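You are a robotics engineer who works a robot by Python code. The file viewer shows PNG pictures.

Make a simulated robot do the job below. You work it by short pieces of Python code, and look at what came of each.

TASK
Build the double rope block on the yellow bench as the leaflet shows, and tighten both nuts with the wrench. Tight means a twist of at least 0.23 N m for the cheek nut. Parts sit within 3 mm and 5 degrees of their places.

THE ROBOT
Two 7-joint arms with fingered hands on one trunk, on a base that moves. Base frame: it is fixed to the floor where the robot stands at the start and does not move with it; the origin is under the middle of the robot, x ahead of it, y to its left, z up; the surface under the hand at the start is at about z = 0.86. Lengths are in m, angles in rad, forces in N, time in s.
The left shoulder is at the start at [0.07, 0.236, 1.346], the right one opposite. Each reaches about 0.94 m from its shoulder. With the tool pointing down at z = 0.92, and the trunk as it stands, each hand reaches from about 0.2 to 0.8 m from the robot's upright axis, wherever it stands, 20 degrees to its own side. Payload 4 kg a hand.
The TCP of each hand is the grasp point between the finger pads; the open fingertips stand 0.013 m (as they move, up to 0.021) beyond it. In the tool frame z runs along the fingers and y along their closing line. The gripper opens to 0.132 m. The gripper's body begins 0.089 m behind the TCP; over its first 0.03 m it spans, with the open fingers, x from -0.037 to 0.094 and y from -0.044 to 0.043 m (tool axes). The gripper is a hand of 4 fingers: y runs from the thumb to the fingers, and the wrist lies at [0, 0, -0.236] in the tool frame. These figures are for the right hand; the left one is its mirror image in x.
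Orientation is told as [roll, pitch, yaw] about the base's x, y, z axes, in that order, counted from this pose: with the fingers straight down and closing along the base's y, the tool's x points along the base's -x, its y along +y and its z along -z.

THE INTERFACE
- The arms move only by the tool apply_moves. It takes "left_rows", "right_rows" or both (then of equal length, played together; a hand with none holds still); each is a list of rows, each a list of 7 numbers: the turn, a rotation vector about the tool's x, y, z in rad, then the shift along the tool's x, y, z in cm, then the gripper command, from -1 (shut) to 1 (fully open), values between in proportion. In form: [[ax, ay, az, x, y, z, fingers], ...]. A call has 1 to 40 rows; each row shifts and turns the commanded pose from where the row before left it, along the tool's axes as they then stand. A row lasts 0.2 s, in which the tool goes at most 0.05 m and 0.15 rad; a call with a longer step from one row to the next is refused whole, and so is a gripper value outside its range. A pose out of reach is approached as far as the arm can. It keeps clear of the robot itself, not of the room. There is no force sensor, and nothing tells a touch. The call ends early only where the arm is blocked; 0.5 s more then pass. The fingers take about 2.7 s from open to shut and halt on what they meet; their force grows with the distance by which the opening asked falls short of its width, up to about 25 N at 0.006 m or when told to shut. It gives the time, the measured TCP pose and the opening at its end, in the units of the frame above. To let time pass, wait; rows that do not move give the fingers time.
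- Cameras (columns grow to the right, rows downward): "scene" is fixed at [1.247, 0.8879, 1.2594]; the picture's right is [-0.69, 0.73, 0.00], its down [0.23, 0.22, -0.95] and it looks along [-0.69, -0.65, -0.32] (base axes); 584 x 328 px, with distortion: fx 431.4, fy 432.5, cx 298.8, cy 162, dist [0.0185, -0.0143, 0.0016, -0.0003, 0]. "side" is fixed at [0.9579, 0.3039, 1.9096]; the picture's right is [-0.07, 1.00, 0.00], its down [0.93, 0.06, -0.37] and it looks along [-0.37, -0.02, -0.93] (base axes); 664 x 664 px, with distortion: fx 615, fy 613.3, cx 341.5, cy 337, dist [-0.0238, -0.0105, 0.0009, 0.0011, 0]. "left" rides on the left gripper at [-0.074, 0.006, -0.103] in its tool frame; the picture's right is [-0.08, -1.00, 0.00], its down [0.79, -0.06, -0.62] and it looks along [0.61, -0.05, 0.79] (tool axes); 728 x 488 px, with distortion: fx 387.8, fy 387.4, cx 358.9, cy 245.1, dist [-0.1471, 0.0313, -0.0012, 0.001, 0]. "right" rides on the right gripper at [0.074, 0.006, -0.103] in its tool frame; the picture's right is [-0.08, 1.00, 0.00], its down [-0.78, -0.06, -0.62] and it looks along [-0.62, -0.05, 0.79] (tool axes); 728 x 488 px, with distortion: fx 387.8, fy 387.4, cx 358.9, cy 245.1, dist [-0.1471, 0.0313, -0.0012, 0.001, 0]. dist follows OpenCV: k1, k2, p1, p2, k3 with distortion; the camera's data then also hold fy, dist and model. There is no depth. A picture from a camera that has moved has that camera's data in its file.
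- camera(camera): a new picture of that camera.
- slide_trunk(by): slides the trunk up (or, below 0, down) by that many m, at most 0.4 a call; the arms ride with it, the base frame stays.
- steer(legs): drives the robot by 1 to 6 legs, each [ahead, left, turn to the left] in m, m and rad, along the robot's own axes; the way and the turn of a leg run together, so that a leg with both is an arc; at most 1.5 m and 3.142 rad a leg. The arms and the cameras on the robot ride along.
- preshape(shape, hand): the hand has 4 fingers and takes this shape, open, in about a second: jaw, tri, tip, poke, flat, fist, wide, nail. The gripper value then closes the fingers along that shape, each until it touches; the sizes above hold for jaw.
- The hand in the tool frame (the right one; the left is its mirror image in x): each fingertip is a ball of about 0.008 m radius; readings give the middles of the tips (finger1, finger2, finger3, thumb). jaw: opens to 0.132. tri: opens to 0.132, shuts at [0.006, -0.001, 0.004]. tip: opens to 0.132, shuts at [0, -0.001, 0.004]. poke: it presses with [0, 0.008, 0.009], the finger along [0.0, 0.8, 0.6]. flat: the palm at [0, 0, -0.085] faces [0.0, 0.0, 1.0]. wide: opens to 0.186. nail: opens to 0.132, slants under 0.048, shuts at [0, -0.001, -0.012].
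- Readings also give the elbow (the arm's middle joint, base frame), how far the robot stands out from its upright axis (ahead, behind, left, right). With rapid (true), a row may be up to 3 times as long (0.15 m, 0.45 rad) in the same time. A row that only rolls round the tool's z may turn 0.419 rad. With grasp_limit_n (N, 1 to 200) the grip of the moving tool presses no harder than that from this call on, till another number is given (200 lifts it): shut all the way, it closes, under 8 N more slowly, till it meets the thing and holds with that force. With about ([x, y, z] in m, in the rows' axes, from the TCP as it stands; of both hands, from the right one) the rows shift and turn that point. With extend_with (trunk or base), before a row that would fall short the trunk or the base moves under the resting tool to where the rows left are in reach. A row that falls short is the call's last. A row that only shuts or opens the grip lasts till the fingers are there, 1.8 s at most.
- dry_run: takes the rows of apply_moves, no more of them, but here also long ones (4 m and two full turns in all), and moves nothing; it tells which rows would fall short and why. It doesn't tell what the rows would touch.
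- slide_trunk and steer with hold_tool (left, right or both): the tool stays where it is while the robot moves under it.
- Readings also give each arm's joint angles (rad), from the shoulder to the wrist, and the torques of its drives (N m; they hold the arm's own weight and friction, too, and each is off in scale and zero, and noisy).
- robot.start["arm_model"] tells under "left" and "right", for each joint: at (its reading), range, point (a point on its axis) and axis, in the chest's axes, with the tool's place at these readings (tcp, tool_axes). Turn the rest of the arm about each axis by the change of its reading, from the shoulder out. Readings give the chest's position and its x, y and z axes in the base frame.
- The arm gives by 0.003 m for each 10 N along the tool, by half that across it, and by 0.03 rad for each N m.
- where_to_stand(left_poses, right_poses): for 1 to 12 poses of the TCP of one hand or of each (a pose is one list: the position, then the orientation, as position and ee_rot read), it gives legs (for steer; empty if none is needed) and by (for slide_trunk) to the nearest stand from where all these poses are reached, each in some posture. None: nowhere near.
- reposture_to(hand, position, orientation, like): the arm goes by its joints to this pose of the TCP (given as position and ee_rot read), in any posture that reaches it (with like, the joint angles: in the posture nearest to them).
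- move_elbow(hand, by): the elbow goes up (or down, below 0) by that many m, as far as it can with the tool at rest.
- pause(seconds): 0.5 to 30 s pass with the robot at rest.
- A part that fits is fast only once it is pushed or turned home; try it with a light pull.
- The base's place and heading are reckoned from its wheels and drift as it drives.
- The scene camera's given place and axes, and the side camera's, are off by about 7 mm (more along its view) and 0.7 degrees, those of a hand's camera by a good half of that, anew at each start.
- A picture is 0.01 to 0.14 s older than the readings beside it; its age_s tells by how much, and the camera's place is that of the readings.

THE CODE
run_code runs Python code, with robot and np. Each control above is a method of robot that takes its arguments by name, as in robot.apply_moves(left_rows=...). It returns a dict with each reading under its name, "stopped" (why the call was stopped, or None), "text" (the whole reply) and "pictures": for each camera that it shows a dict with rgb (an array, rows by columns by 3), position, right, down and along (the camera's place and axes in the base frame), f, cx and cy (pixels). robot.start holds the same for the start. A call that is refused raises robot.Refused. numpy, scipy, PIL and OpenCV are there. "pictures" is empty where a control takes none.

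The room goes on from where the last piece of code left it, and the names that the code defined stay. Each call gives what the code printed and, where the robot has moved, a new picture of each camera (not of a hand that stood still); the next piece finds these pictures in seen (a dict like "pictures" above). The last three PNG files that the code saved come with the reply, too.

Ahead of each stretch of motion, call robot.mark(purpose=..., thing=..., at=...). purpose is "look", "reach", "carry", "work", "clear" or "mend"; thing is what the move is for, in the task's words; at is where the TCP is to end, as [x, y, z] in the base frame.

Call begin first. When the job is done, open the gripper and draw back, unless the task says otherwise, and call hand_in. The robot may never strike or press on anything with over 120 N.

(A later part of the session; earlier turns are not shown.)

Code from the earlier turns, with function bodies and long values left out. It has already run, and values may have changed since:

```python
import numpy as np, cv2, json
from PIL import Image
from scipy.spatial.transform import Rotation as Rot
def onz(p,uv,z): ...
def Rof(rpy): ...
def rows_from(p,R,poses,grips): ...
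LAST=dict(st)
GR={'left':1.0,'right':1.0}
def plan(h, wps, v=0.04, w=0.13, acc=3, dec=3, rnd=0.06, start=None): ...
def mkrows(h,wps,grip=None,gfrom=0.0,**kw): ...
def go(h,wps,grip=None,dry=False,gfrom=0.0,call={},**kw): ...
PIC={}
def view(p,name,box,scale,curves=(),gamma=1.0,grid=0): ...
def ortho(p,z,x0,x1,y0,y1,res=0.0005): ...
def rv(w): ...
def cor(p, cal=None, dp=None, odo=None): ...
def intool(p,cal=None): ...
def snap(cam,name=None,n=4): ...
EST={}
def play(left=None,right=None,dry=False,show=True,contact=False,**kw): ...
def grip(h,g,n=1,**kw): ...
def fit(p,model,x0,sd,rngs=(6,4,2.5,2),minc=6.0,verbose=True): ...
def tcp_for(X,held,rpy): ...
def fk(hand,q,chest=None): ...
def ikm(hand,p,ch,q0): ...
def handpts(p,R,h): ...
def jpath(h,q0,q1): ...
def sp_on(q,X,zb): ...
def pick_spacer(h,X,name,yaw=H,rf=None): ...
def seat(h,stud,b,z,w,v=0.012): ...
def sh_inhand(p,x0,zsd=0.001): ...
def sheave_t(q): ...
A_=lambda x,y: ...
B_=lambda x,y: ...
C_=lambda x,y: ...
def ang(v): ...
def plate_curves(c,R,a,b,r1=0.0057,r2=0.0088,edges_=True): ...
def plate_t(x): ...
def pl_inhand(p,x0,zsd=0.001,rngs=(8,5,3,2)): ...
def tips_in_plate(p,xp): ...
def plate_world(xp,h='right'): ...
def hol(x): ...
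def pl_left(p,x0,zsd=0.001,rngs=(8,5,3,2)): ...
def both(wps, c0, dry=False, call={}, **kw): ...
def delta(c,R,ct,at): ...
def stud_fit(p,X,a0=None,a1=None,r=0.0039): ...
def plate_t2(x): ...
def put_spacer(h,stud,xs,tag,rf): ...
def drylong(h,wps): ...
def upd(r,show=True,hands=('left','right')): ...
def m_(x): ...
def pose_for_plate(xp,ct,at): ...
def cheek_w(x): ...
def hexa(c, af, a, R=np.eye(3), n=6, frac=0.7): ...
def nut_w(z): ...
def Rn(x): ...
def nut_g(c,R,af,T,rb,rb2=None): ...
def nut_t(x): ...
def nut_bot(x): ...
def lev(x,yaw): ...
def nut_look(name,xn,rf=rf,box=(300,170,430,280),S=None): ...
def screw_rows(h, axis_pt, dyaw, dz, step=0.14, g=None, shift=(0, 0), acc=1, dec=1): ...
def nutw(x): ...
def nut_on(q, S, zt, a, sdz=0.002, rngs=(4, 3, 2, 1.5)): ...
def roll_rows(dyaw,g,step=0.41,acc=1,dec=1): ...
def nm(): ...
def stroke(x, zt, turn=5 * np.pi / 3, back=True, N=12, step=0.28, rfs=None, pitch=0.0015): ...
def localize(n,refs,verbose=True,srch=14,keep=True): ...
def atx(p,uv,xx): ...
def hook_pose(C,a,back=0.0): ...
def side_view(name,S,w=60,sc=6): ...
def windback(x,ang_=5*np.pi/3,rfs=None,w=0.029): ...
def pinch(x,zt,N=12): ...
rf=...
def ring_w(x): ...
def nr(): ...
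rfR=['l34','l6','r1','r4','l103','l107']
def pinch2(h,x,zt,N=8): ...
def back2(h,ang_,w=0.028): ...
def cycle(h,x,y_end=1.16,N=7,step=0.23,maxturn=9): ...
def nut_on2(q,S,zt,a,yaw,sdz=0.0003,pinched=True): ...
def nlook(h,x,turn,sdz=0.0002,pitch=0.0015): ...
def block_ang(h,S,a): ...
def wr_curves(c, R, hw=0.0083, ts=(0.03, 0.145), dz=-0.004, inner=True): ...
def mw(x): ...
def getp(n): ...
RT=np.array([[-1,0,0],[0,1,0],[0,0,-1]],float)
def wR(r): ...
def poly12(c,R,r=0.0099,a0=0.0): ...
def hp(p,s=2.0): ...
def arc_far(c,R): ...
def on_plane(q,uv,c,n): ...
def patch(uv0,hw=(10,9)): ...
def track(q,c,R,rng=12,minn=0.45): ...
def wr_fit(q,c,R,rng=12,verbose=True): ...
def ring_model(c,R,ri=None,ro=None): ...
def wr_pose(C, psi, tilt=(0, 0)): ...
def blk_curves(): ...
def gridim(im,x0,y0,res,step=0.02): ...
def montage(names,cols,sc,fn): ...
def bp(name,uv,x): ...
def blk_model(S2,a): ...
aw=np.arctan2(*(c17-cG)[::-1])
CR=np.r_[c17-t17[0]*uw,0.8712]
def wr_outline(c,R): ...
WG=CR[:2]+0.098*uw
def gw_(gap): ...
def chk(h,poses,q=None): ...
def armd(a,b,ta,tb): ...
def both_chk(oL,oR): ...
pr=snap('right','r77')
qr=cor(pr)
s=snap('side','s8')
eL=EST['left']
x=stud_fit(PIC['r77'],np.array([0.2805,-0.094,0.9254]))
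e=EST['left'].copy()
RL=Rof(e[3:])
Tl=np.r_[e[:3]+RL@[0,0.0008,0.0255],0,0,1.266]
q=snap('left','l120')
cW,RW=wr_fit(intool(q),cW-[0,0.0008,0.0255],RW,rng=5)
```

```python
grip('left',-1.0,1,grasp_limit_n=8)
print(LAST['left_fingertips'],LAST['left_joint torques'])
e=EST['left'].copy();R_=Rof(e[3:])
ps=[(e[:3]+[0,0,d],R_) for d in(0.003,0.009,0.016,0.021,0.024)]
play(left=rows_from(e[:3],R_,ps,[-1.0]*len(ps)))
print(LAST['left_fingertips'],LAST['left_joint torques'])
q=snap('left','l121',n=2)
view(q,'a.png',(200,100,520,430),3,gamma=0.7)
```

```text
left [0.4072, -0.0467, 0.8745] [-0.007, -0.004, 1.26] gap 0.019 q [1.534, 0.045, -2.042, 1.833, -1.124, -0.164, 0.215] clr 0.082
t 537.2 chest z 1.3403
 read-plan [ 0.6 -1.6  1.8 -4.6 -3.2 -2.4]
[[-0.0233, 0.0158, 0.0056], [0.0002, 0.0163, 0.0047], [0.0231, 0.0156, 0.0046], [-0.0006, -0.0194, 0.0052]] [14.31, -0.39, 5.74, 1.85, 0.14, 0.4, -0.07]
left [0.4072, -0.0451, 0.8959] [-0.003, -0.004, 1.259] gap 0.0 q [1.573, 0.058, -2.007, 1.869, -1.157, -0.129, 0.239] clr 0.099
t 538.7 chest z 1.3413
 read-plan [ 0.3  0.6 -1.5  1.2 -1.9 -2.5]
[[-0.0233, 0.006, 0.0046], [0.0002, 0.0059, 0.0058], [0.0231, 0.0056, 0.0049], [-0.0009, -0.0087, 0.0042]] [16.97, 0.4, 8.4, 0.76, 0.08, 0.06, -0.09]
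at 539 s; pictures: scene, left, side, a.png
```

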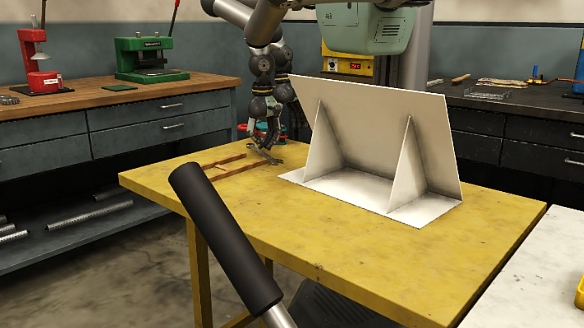

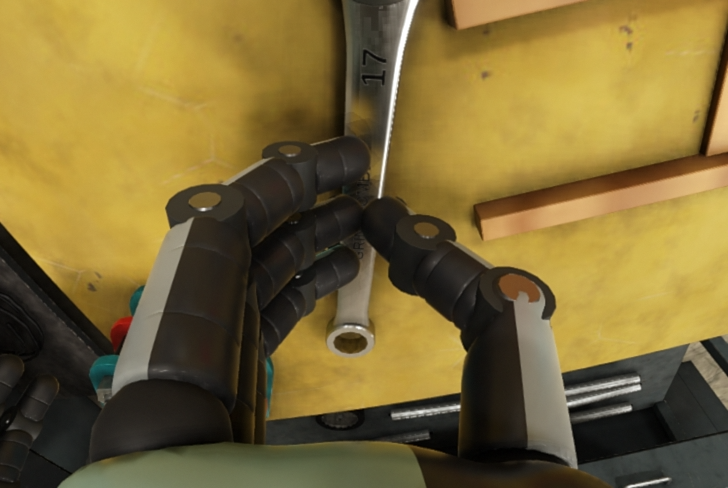

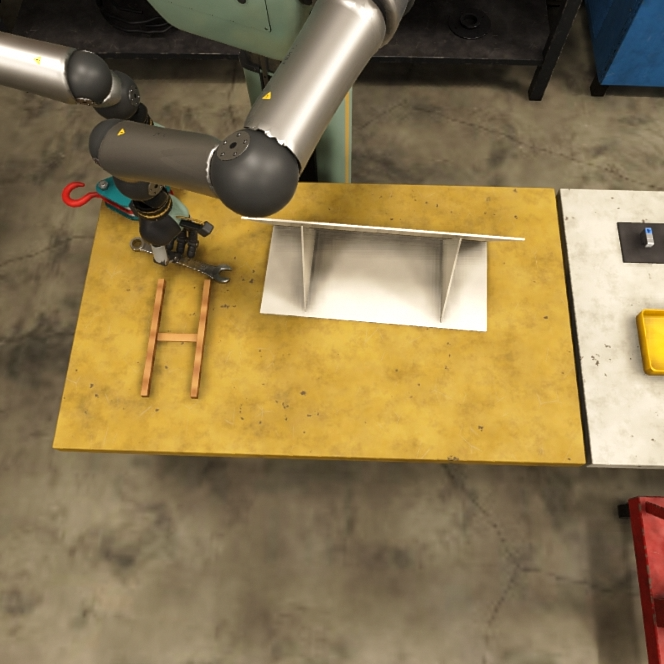

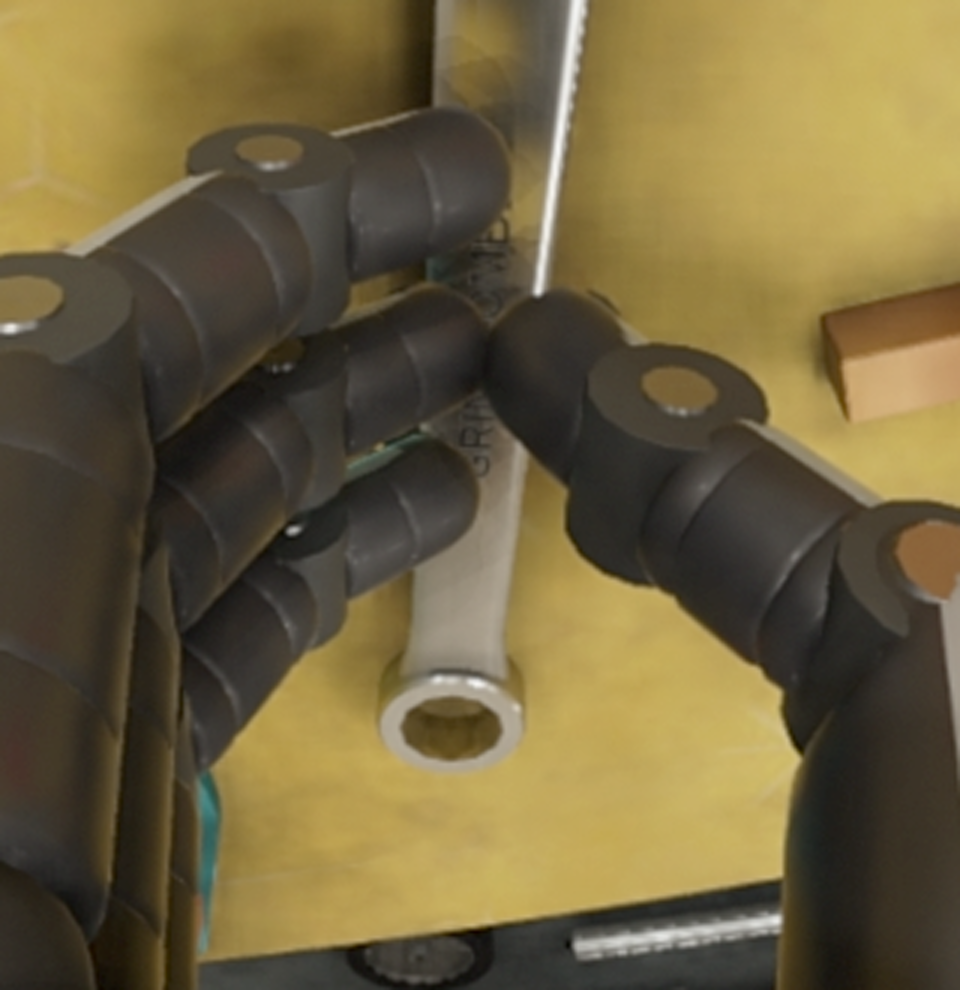

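```python
S1=np.array([0.2798,-0.0947]);aS=1.606;u2=np.array([np.cos(aS),np.sin(aS)]);S2=S1-0.1121*u2;BC=(S1+S2)/2;HK=np.r_[S2-0.0682*u2,0.8867];ub=np.r_[u2,0]
def push_pose(BC,a,z,clear_=0.005,gap=0.10,phi=0.467):
    u=np.array([np.cos(a),np.sin(a)]);n=np.array([-u[1],u[0]]);m=n*np.cos(phi)-u*np.sin(phi);t=-u*np.cos(phi)-n*np.sin(phi)
    return np.r_[BC+(0.043+clear_-gap/2)*m+0.021*t,z,0,0,a+phi]
Ph=push_pose(BC,aS,0.947);print(Ph)
e=EST['right'];wR_=[np.r_[e[:2],0.955,0,-0.12,1.74],Ph]
a=chk('left',[[*WG,0.858,0.093,0,aw]]);b=chk('right',wR_+[push_pose(BC,aS,0.8917),push_pose(BC+[0.07,0.06],aS,0.8917)]);print(armd(a[0],b[1],np.r_[WG,0.858],Ph[:3]))
rowsR=mkrows('right',wR_,v=0.022,w=0.1,rnd=0.025,acc=2,dec=2);play(right=rowsR,dry=True)
print(plan('right',wR_,v=0.022,w=0.1,rnd=0.025,acc=2,dec=2)[1].round(3))
```

```text
[ 0.2936 -0.1682  0.947   0.      0.      2.073 ]
left [ 0.408 -0.043  0.858  0.093  0.     1.26 ] [ 1.5   0.07 -2.05  1.73 -1.09 -0.06  0.1 ] 0.0 leaflet 0.069 elbow [0.53 0.18 1.3 ] wrist [ 0.44 -0.05  1.17]
right [ 0.265 -0.075  0.955  0.    -0.12   1.74 ] [ 1.36  0.54 -1.71  2.49 -1.45 -0.28 -0.14] 0.0064 leaflet 0.174 elbow [ 0.29 -0.39  1.27] wrist [ 0.3  -0.11  1.26]
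right [ 0.294 -0.168  0.947  0.     0.     2.073] [ 1.45  0.75 -1.79  2.45 -1.45 -0.29 -0.72] 0.0 leaflet 0.253 elbow [ 0.23 -0.44  1.3 ] wrist [ 0.32 -0.17  1.26]
right [ 0.294 -0.168  0.892  0.     0.     2.073] [ 1.33  0.74 -1.86  2.33 -1.35 -0.44 -0.85] 0.0 leaflet 0.249 elbow [ 0.23 -0.44  1.27] wrist [ 0.32 -0.18  1.2 ]
right [ 0.364 -0.108  0.892  0.     0.     2.073] [ 1.35  0.48 -1.81  2.11 -1.38 -0.34 -0.79] 0.0 leaflet 0.186 elbow [ 0.3  -0.38  1.26] wrist [ 0.39 -0.12  1.2 ]
0.1729298141487908
8 every row is in reach
right fingertips at the last pose, as now bent (base frame): [[0.252, -0.216, 0.941], [0.241, -0.196, 0.941], [0.23, -0.176, 0.941], [0.344, -0.14, 0.943]]
[[ 0.265 -0.075  0.92  -0.002 -0.137  1.709]
 [ 0.265 -0.075  0.934 -0.001 -0.13   1.722]
 [ 0.268 -0.085  0.952 -0.    -0.108  1.774]
 [ 0.274 -0.106  0.952  0.    -0.08   1.85 ]
 [ 0.281 -0.127  0.951  0.    -0.054  1.924]
 [ 0.287 -0.147  0.949  0.    -0.027  1.999]
 [ 0.291 -0.161  0.948  0.    -0.009  2.048]
 [ 0.294 -0.168  0.947  0.     0.     2.073]]
at 539 s; pictures: scene, side
```

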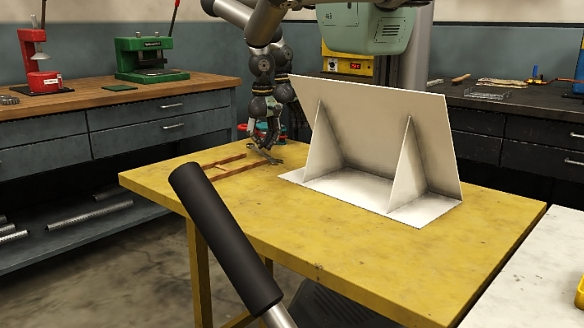

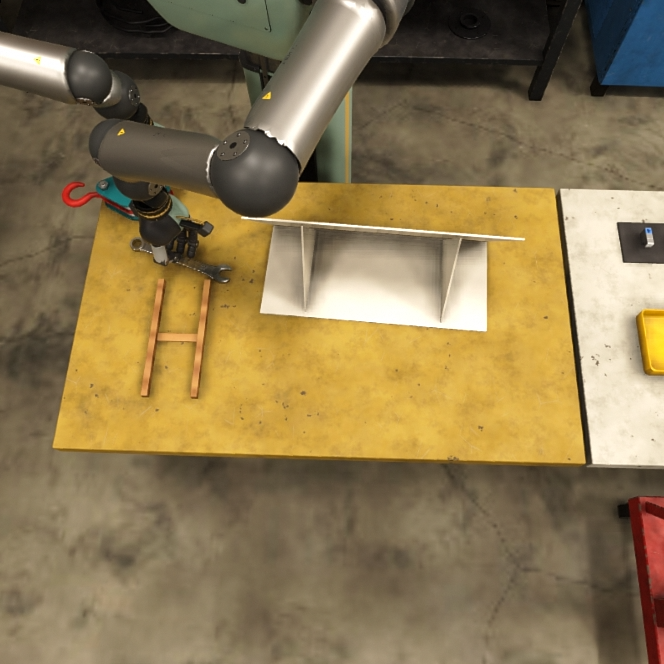

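```python
Ph=push_pose(BC,aS,0.938);e=EST['right'];wR_=[np.r_[e[0],e[1]-0.003,0.94,0,-0.12,1.74],Ph]
robot.mark(purpose='mend',thing='rope block (get behind it to push it back)',at=[float(v) for v in Ph[:3]])
go('right',wR_,v=0.022,w=0.1,rnd=0.015,acc=2,dec=2)
q=snap('left','l122');localize('l122',rf+['l116','l117','l118','l119'],keep=False)
eL=EST['left'];RL=Rof(eL[3:])
x=fit(cor(q),lambda x:ring_model(np.array([x[0],x[1],0.8712]),rv([0,0,aw])),[0.380,-0.137],[.003,.003],rngs=(7,4,2))
CR=np.r_[x,0.8712]
view(cor(q),'a.png',(250,0,480,400),2.5,curves=wr_outline(CR,rv([0,0,aw])))
pr=snap('right','r78');localize('r78',rfR+['r74','r75','r76','r77'],keep=False)
view(cor(pr),'b.png',(100,0,640,400),2,curves=blk_curves())
```

```text
right [0.2932, -0.1687, 0.9371] [0.004, -0.003, 2.068] gap 0.0995 q [1.663, 0.689, -2.084, 2.447, -1.213, -0.295, -0.717] clr 0.253
t 540.8 chest z 1.3413
 read-plan [ 0.8  0.1 -0.9  4.  -3.  -2.4]
l122 dp [-1.  -0.  -0.   0.3 -0.2  0.4] +- [0.  0.  0.  0.2 0.1 0.1] res 0.38 TCP [ 0.4074 -0.0443  0.8959 -0.0012 -0.0043  1.2622]
fit [ 0.3811 -0.1373] +- [0.0001 0.0001] n 62 res px 0.04
r78 dp [-0.1  0.1 -1.   2.3 -0.1  1.9] +- [0.1 0.  0.1 0.1 0.2 0.1] res 0.49 TCP [ 0.294  -0.1678  0.9366  0.0016 -0.0046  2.0743]
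at 541 s; pictures: scene, right, side, a.png, b.png
```

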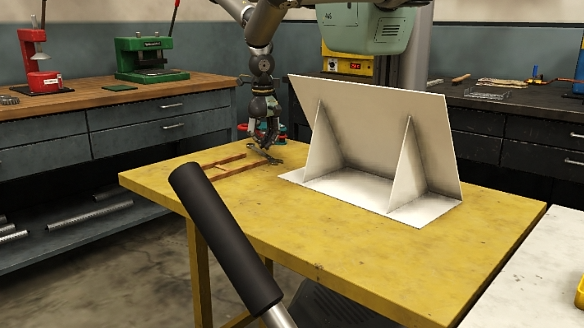

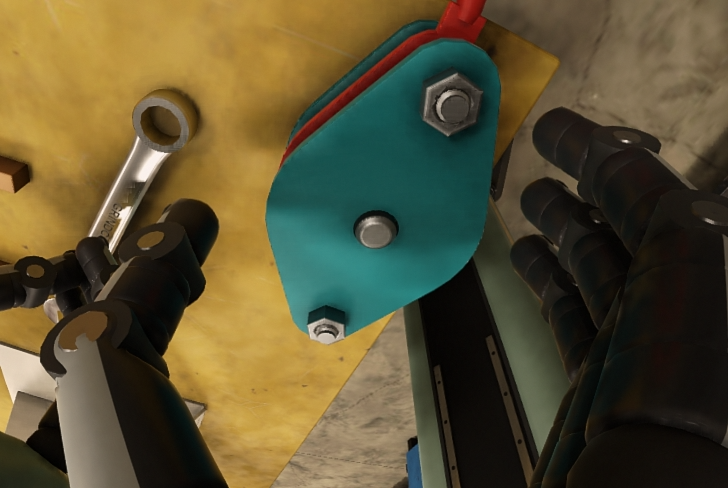

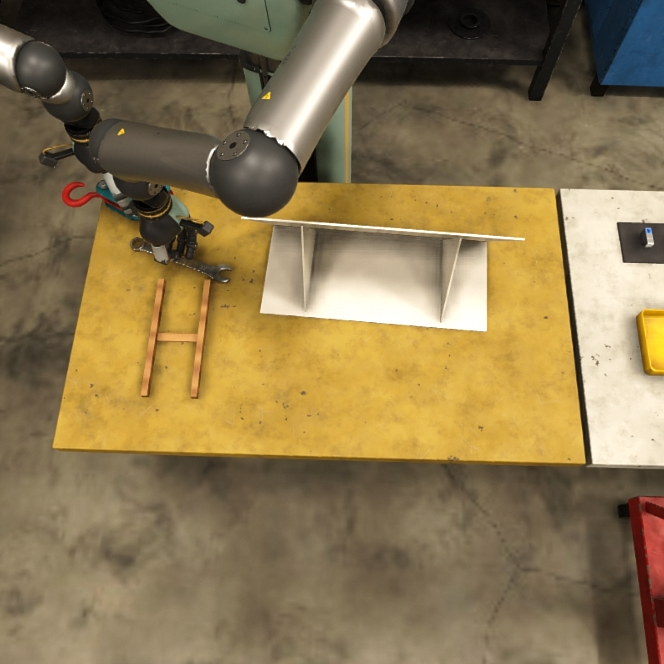

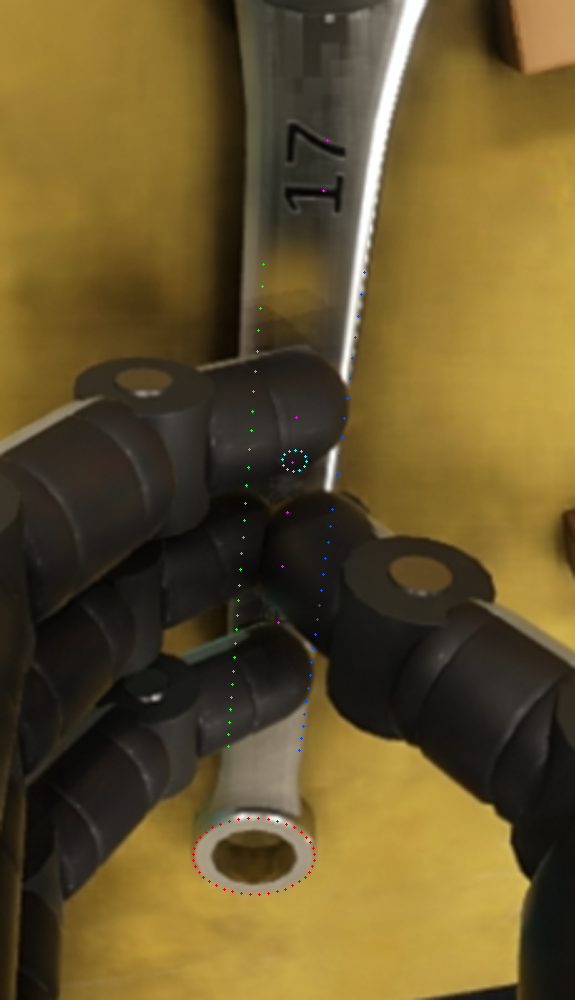

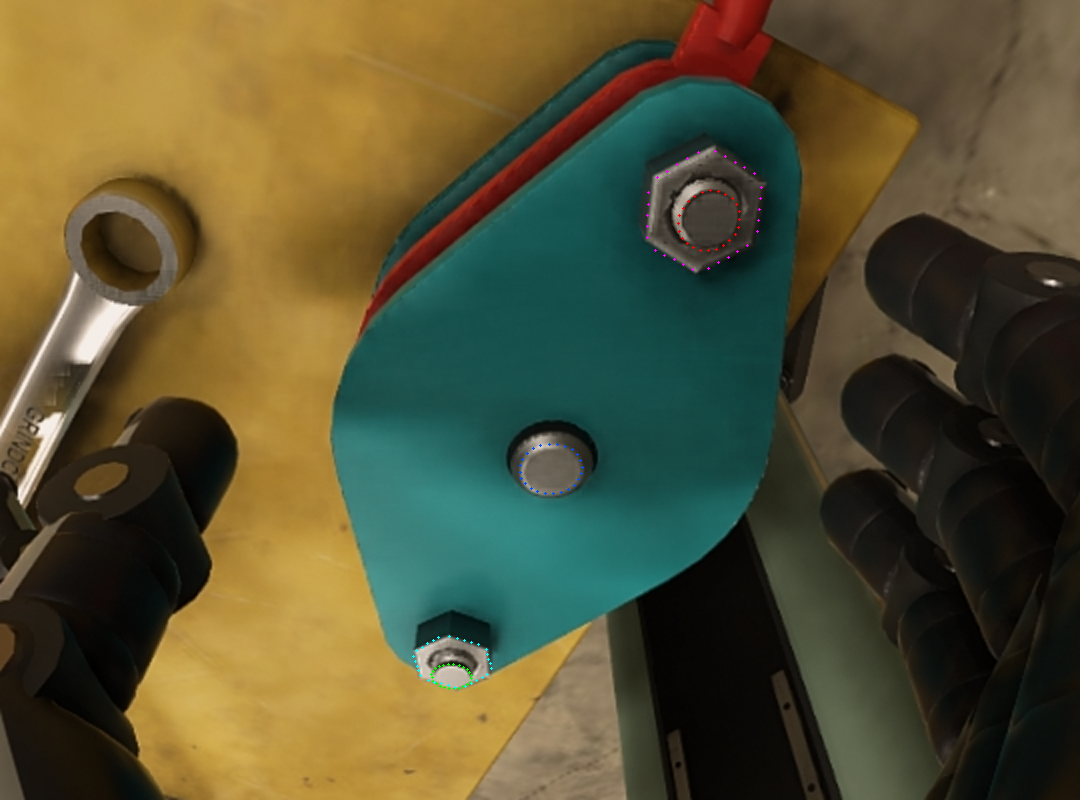

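```python
aw=1.272;uw=np.array([np.cos(aw),np.sin(aw)]);WG=CR[:2]+0.098*uw
Tl=tcp_for([*WG,0.8655+0.008],np.array([0,-0.0012,-0.0075]),np.array([0.093,0,aw]));print(Tl)
robot.mark(purpose='mend',thing='wrench (pick it up again)',at=[float(v) for v in Tl[:3]])
r=robot.preshape(shape='nail',hand='left');upd(r,show=False);GR['left']=1.0
e=EST['left'];g=gw_(0.028)
mid=np.r_[Tl[:2],0.893,Tl[3:]]
rows=mkrows('left',[mid],grip=g,v=0.0008,w=0.014,acc=0,dec=0);print(len(rows))
w0,out=plan('left',[Tl],v=0.009,acc=1,dec=2,start=mid)
rows2=rows_from(mid[:3],Rof(mid[3:]),[(o[:3],Rof(o[3:])) for o in out],[g]*len(out))
rows=rows+[[0.]*6+[g]]*max(0,10-len(rows))+rows2
play(left=rows,grasp_limit_n=8)
print(LAST['left_fingertips'])
q=snap('left','l123');eL=EST['left'];RL=Rof(eL[3:])
cW,RW=wr_fit(intool(q),RL.T@(CR-eL[:3]),RL.T@rv([0,0,aw]),rng=8)
print('handle centre in tool',cW+RW@[0.098,0,-0.0063])
view(q,'a.png',(0,60,620,460),2,gamma=0.8)
```

```text
[ 0.4081 -0.043   0.8661  0.093   0.      1.272 ]
7
left [0.4062, -0.0443, 0.8656] [0.087, -0.001, 1.279] gap 0.0278 q [1.503, 0.07, -2.03, 1.759, -1.112, -0.068, 0.14] clr 0.074
t 545.1 chest z 1.3413
 read-plan [-1.  -0.3 -0.5 -6.  -1.   9.6]
[[-0.0231, 0.1029, -0.0118], [-0.0001, 0.022, -0.0099], [0.0233, 0.1017, -0.012], [0.0, -0.0242, -0.0131]]
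ring top [ 0.0981 -0.0004 -0.0054] rot [ 0.087 -0.001  0.012] +- [0.0002 0.     0.0003 0.0085 0.002  0.0007] ncc [0.89, 0.89, 0.75, 0.88, 0.83, 0.87, 0.97] res 0.05
handle centre in tool [ 0.0001 -0.0021  0.0007]
at 545 s; pictures: scene, left, side, a.png
```

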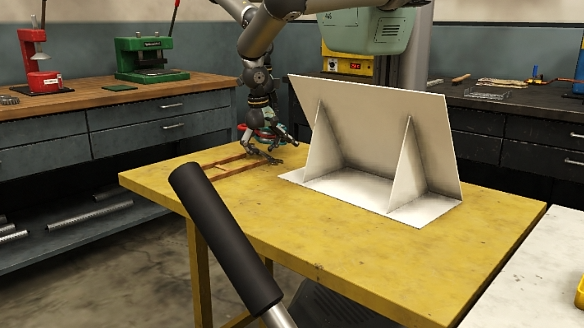

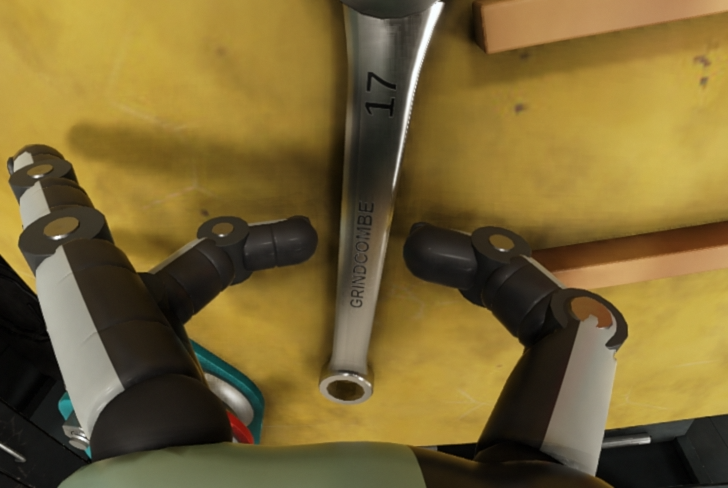

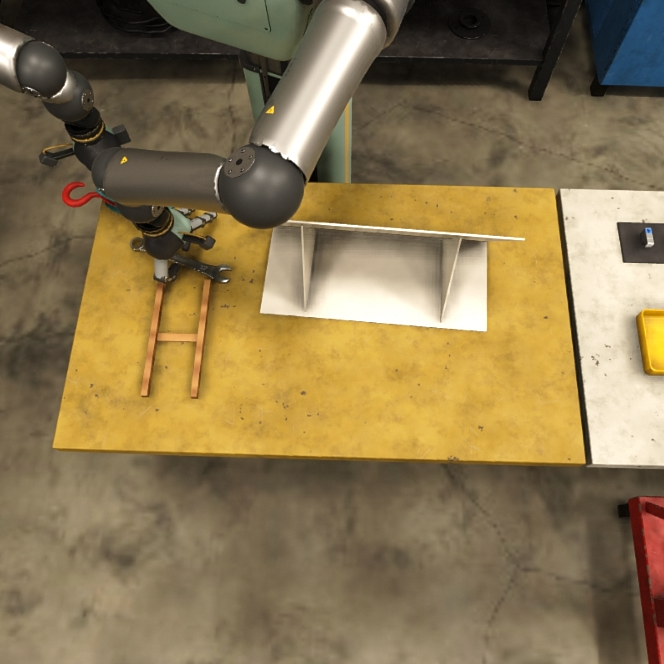

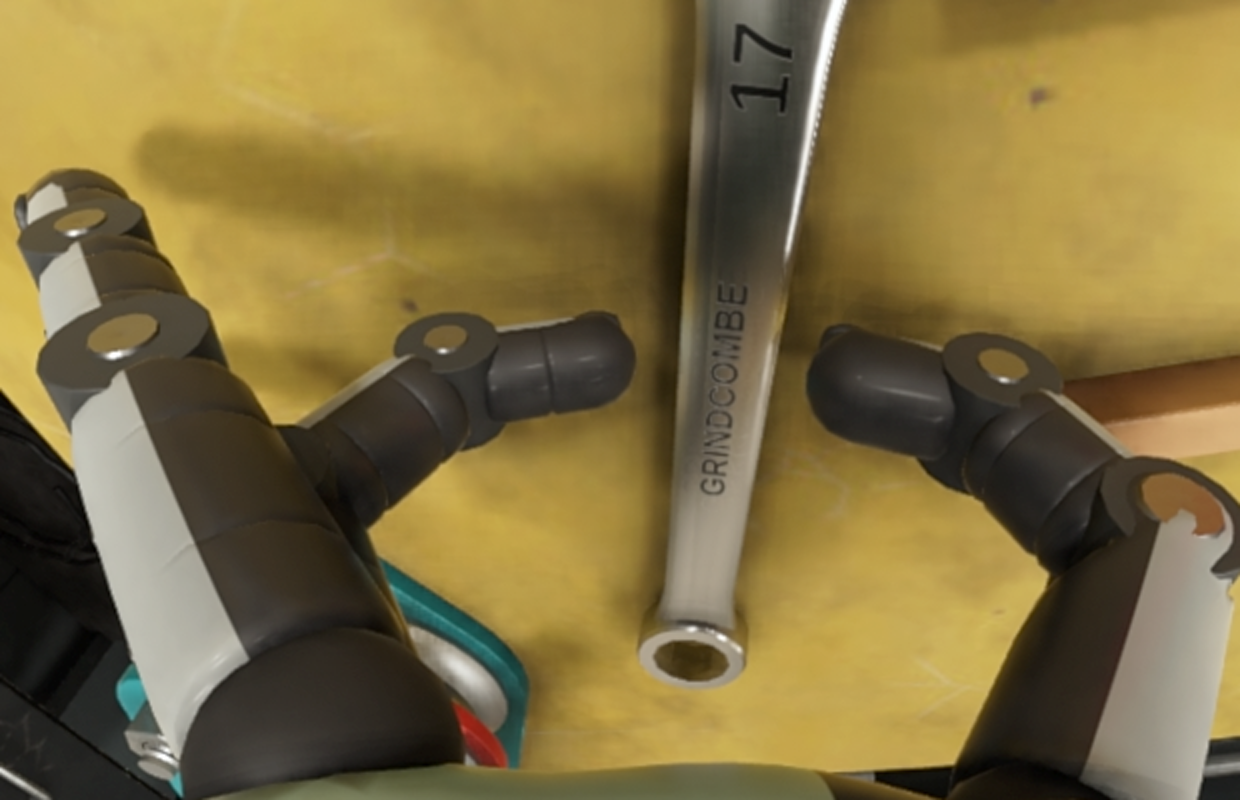

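```python
e=EST['left'].copy();RL=Rof(e[3:])
Tl=np.r_[e[:3]+RL@[-0.0013,0.0002,0]+[0,0,-0.0079],0.093,0,e[5]-0.008]
go('left',[Tl],grip=gw_(0.0235),v=0.004,acc=0,dec=1,call=dict(grasp_limit_n=8))
print(LAST['left_fingertips'],LAST['left_joint torques'])
play(left=[[0.]*6+[-1.0]],grasp_limit_n=7,show=False);print(LAST['left_finger_gap'],LAST['left_fingertips'],LAST['t'])
if LAST['left_finger_gap']>0.016:
    play(left=[[0.]*6+[-1.0]],show=False);print(LAST['left_finger_gap'],LAST['left_fingertips'],LAST['t'])
e=EST['left'].copy();R_=Rof(e[3:]);z0=e[2]
robot.mark(purpose='mend',thing='wrench (onto the rack, to regrip it)',at=[0.473,-0.03,0.871])
ps=[(e[:3]+[0,0,d],R_) for d in(0.003,0.010,0.018,0.025,0.029)]
play(left=rows_from(e[:3],R_,ps,[-1.0]*len(ps)))
print(LAST['left_fingertips'])
q=snap('left','l124',n=1)
tp=np.array(LAST['left_fingertips']);held=(tp[1,1]-tp[3,1])>0.025
if held:
    Tr_=np.array([0.4735,-0.0295,z0+0.0135,0.17,0,1.60])
    go('left',[np.r_[Tr_[:2],z0+0.029,Tr_[3:]],Tr_],v=0.02,w=0.1,rnd=0.008,acc=1,dec=2)
    print(LAST['left_fingertips'],LAST['left_joint torques'])
    q2=snap('left','l125',n=1);Image.fromarray(q2['rgb']).save('b.png')
Image.fromarray(q['rgb']).save('a.png')
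```

```text
left [0.4055, -0.0424, 0.8583] [0.088, -0.001, 1.269] gap 0.0238 q [1.491, 0.068, -2.042, 1.751, -1.103, -0.079, 0.124] clr 0.069
t 546.1 chest z 1.3413
 read-plan [-1.5  0.4  0.3 -5.  -1.   3.8]
[[-0.0221, 0.101, -0.0102], [0.0002, 0.0188, -0.0111], [0.0228, 0.0986, -0.0091], [0.0001, -0.0215, -0.0133]] [16.64, 0.63, 7.24, 1.71, -0.09, 0.18, -0.02]
0.0135 [[-0.0233, 0.0938, -0.0063], [-0.0003, 0.0126, -0.0116], [0.0236, 0.0933, -0.0041], [0.0004, -0.0178, -0.0129]] 547.4
left [0.4083, -0.0432, 0.8867] [0.089, -0.001, 1.27] gap 0.0091 q [1.538, 0.086, -1.998, 1.803, -1.143, -0.044, 0.159] clr 0.088
t 548.9 chest z 1.3413
 read-plan [ 1.8 -1.3 -0.3 -1.2 -0.4  2.4]
[[-0.0227, 0.0795, 0.0028], [0.0001, 0.0127, -0.0102], [0.0226, 0.0861, 0.0012], [-0.0001, -0.0167, -0.0129]]
left [0.4727, -0.031, 0.8735] [0.172, 0.001, 1.596] gap 0.0092 q [1.508, 0.208, -1.995, 1.635, -1.103, 0.075, 0.209] clr 0.074
t 550.3 chest z 1.3396
 read-plan [ 0.1 -0.4  2.   2.   1.  -1.4]
[[-0.0228, 0.078, 0.0043], [0.0001, 0.0127, -0.0102], [0.0228, 0.0831, 0.0022], [-0.0007, -0.0163, -0.0124]] [19.78, 0.6, 8.84, 1.1, 0.22, 0.13, -0.05]
at 550 s; pictures: scene, left, side, b.png, a.png
```

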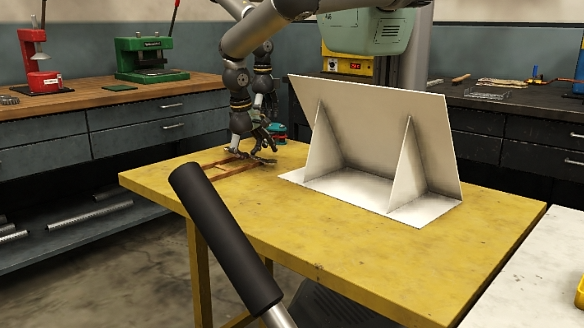

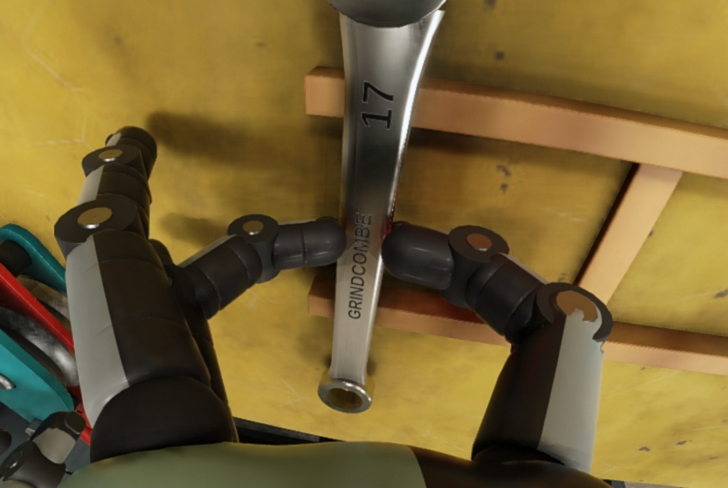

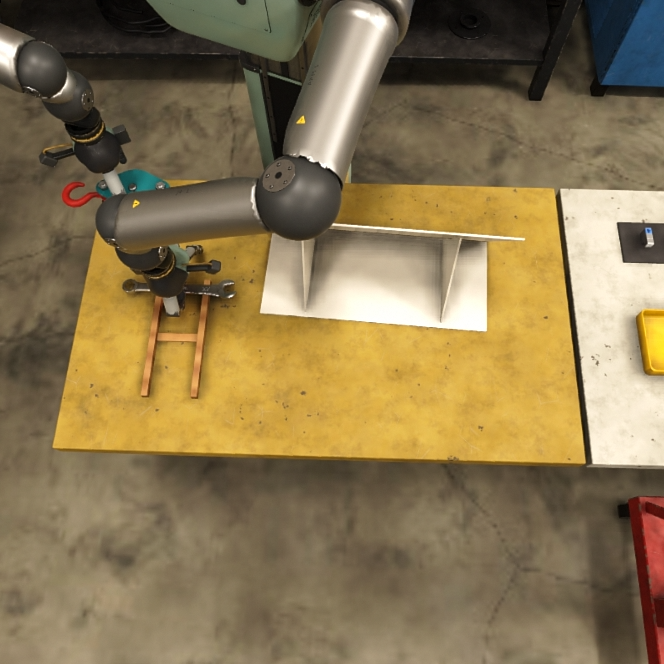

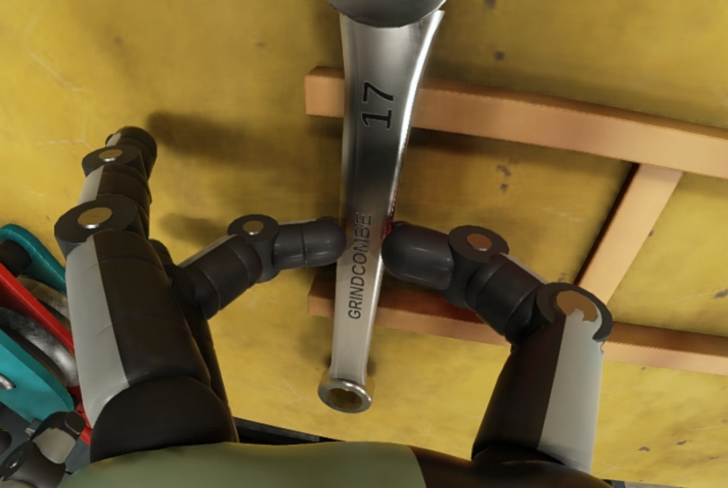

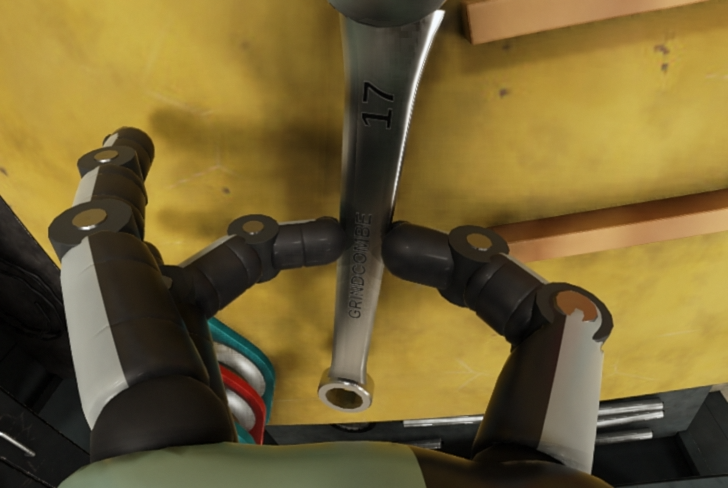

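```python
cW,RW=wr_fit(intool(PIC['l124']),np.array([0.0985,0,-0.0105]),rv([0.18,0,0.005])@RT,rng=8)
cW,RW=wr_fit(intool(PIC['l125']),cW,RW,rng=6)
localize('l125',rf+['l116','l117','l118','l119','l122'],keep=False)
eL=EST['left'];RL=Rof(eL[3:]);Cw=eL[:3]+RL@cW;Rww=RL@RW
print(Cw,Rot.from_matrix(Rww).as_euler('xyz'),[ (Cw+Rww@[t,0,-0.0089]).round(4) for t in(0.055,0.143)])
```

```text
ring top [ 0.0996  0.0001 -0.0092] rot [ 0.176 -0.013  0.007] +- [0.0002 0.     0.0003 0.0078 0.0019 0.0007] ncc [0.92, 0.91, 0.79, 0.82, 0.83, 0.76, 0.92] res 0.05
ring top [ 0.0997  0.0001 -0.0093] rot [ 0.2   -0.014  0.007] +- [0.0002 0.0001 0.0003 0.0088 0.002  0.0007] ncc [0.95, 0.94, 0.84, 0.88, 0.9, 0.89, 0.96] res 0.42
l125 dp [-0.4  0.2 -0.7  0.4  1.  -1.1] +- [0.1 0.  0.  0.2 0.1 0.2] res 0.46 TCP [ 0.4733 -0.0296  0.8728  0.1725 -0.0004  1.5971]
[ 0.4774 -0.1292  0.8819] [-0.0279 -0.0138  1.5893] [array([ 0.4766, -0.0741,  0.8738]), array([0.475 , 0.0139, 0.875 ])]
at 550 s; pictures: none, as the robot has not moved
```

```python
robot.mark(purpose='mend',thing='wrench (regrip it by its flat edges)',at=[0.475,-0.031,0.881])
grip('left',gw_(0.032),1,grasp_limit_n=8,show=False)
Gp=Cw[:2]+0.098*np.array([np.cos(1.589),np.sin(1.589)])
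Tl=np.r_[Gp,0.893,0,0,1.589]
go('left',[Tl],v=0.008,w=0.07,acc=0,dec=1,call=dict(show=False))
r=robot.preshape(shape='jaw',hand='left');upd(r,show=False);GR['left']=1.0
play(left=[[0.]*6+[gw_(0.027)]]*2)
print(LAST['left_fingertips'])
q=snap('left','l126');localize('l126',rf+['l116','l117','l118','l119','l122'],keep=False);eL=EST['left'];RL=Rof(eL[3:])
cW,RW=wr_fit(intool(q),RL.T@(np.r_[Cw[:2],0.8829]-eL[:3]),RL.T@rv([0,0,1.589]),rng=8)
print('handle centre in tool',cW+RW@[0.098,0,-0.0063],'world ring',eL[:3]+RL@cW,Rot.from_matrix(RL@RW).as_euler('xyz'))
view(q,'a.png',(100,0,620,460),2,gamma=0.8)
```

```text
left [0.4759, -0.0332, 0.8918] [0.001, 0.006, 1.586] gap 0.0277 q [1.559, 0.18, -1.993, 1.763, -1.148, -0.094, 0.344] clr 0.086
t 557.1 chest z 1.3396
 read-plan [ 0.7 -0.6 -0.6  1.   3.6 -0.2]
[[-0.023, 0.0213, 0.0048], [-0.0004, 0.0204, 0.005], [0.0233, 0.0211, 0.0051], [-0.0007, -0.0243, 0.0028]]
l126 dp [-0.4  0.3 -0.3 -0.1  1.4 -0.7] +- [0.1 0.  0.1 0.2 0.1 0.2] res 0.46 TCP [ 0.4763 -0.0315  0.8911  0.0027  0.0056  1.5885]
ring top [0.0977 0.0008 0.0099] rot [ 0.034 -0.018 -0.001] +- [0.0002 0.0001 0.0003 0.0098 0.0023 0.0007] ncc [0.92, 0.91, 0.83, 0.91, 0.89, 0.89, 0.96] res 0.07
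handle centre in tool [-0.0004  0.0007  0.0144] world ring [ 0.4772 -0.1292  0.8818] [-0.0308 -0.0128  1.5895]
at 557 s; pictures: scene, left, side, a.png
```

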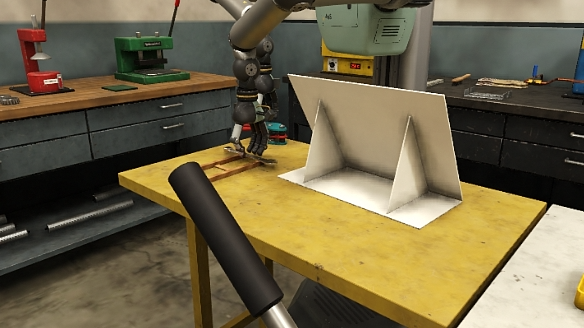

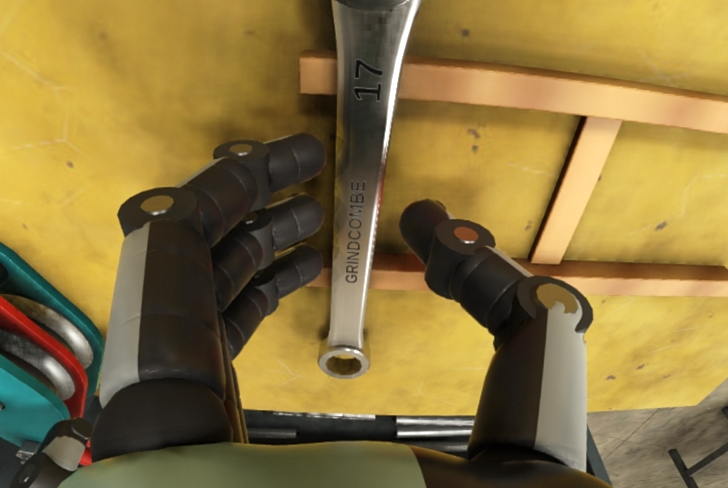

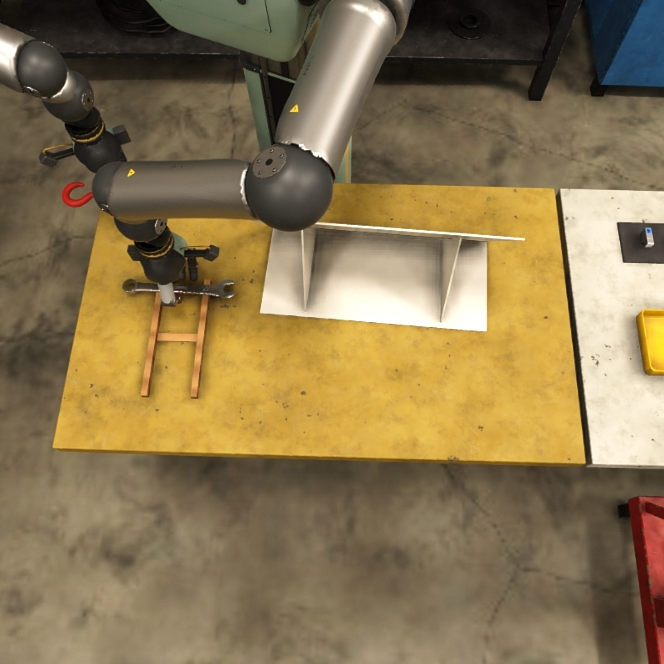

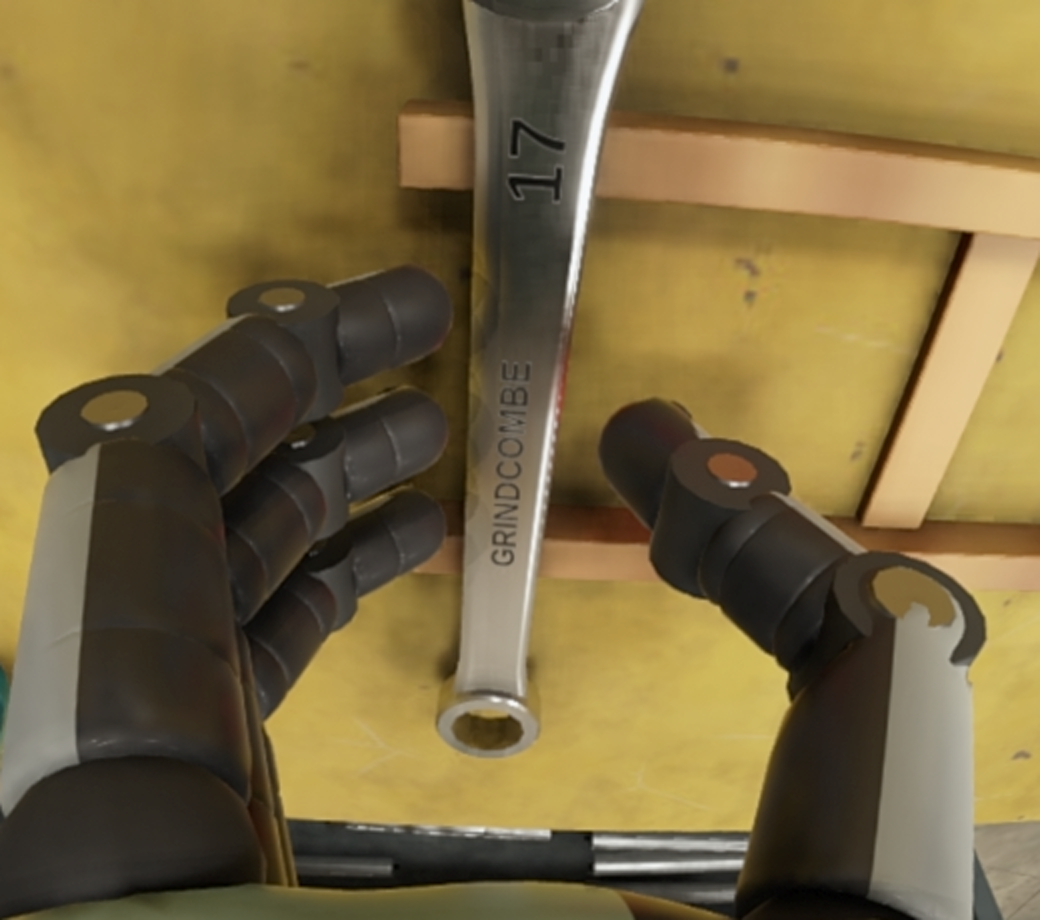

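```python
e=EST['left'].copy();RL=Rof(e[3:]);Hc=e[:3]+RL@(cW+RW@[0.0985,0,-0.0065])
Tl=tcp_for(Hc,np.array([0,-0.001,0.0036]),np.array([0.025,0.0,1.5895]));print(Tl)
go('left',[Tl],v=0.005,acc=0,dec=1)
print(LAST['left_fingertips'],LAST['left_joint torques'])
q=snap('left','l127')
cW,RW=wr_fit(intool(q),Rof(Tl[3:]).T@(e[:3]+RL@cW-Tl[:3]),Rof(Tl[3:]).T@RL@RW,rng=6)
print('handle centre in tool',[(cW+RW@[t,0,-0.0054-0.013*t]).round(4) for t in(0.075,0.098,0.121)])
```

```text
[ 0.4747 -0.0307  0.8802  0.025   0.      1.5895]
left [0.4731, -0.0312, 0.8815] [0.018, -0.002, 1.586] gap 0.0277 q [1.538, 0.175, -2.002, 1.735, -1.138, -0.087, 0.325] clr 0.079
t 558.1 chest z 1.3396
 read-plan [-0.7  0.6  1.3 -7.  -2.  -0.9]
[[-0.023, 0.0213, 0.0048], [-0.0004, 0.0204, 0.005], [0.0233, 0.0211, 0.0051], [0.0002, -0.0234, 0.003]] [18.71, 0.8, 8.62, 1.19, 0.11, -0.07, -0.02]
ring top [ 0.098  -0.0014 -0.0013] rot [ 0.049 -0.012 -0.001] +- [0.0002 0.     0.0003 0.0091 0.0022 0.0007] ncc [0.94, 0.93, 0.85, 0.91, 0.89, 0.91, 0.96] res 0.31
handle centre in tool [array([ 0.0229, -0.0016,  0.0042]), array([-0.0001, -0.0015,  0.0042]), array([-0.0231, -0.0015,  0.0043])]
at 558 s; pictures: scene, left, side
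```

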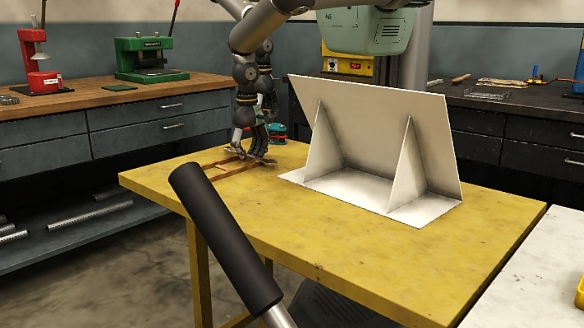

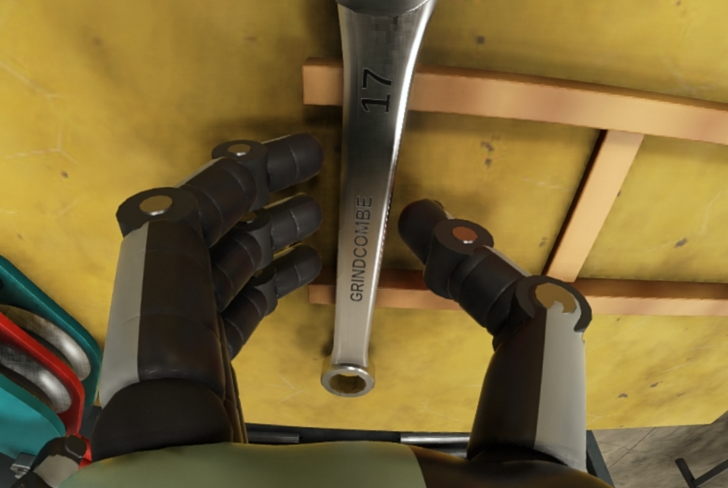

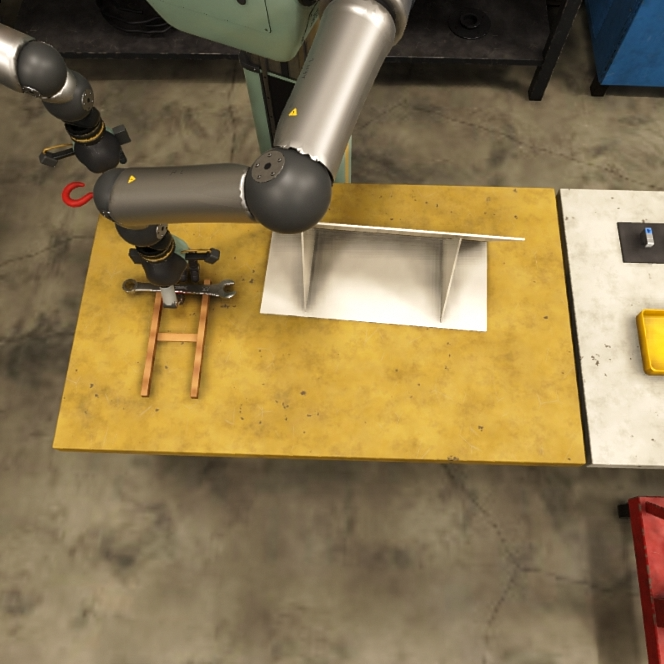

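```python
e=EST['left'].copy();Tl=e.copy();Tl[2]-=0.0007
rows=mkrows('left',[Tl],acc=0,dec=0)+[[0.]*6+[-1.0]]*2
play(left=rows,grasp_limit_n=15)
print(LAST['left_fingertips'],LAST['left_joint torques'])
q=snap('left','l128',n=2);cW,RW=wr_fit(intool(q),cW,RW,rng=6)
def hc(): print('handle centre in tool',[(cW+RW@[t,0,-0.0054-0.013*t]).round(4) for t in(0.075,0.098,0.121)])
hc()
view(q,'a.png',(200,100,520,430),3,gamma=0.7)
```

```text
left [0.4752, -0.0323, 0.8799] [0.018, -0.002, 1.586] gap 0.0136 q [1.536, 0.173, -2.002, 1.733, -1.138, -0.087, 0.323] clr 0.078
t 559.8 chest z 1.3396
 read-plan [ 1.7 -0.7 -0.1 -4.2 -1.2 -0.5]
[[-0.0236, 0.0132, 0.0043], [0.0003, 0.0133, 0.0054], [0.023, 0.0118, 0.0054], [-0.0004, -0.0189, 0.0033]] [18.79, 0.21, 8.64, 0.69, 0.09, -0.01, -0.1]
ring top [ 0.0978 -0.0019 -0.0021] rot [ 0.06  -0.012  0.001] +- [0.0002 0.0001 0.0003 0.0091 0.0021 0.0007] ncc [0.93, 0.93, 0.81, 0.89, 0.88, 0.89, 0.95] res 0.26
handle centre in tool [array([ 0.0227, -0.0024,  0.0034]), array([-0.0003, -0.0024,  0.0034]), array([-0.0233, -0.0024,  0.0034])]
at 560 s; pictures: scene, left, side, a.png
```

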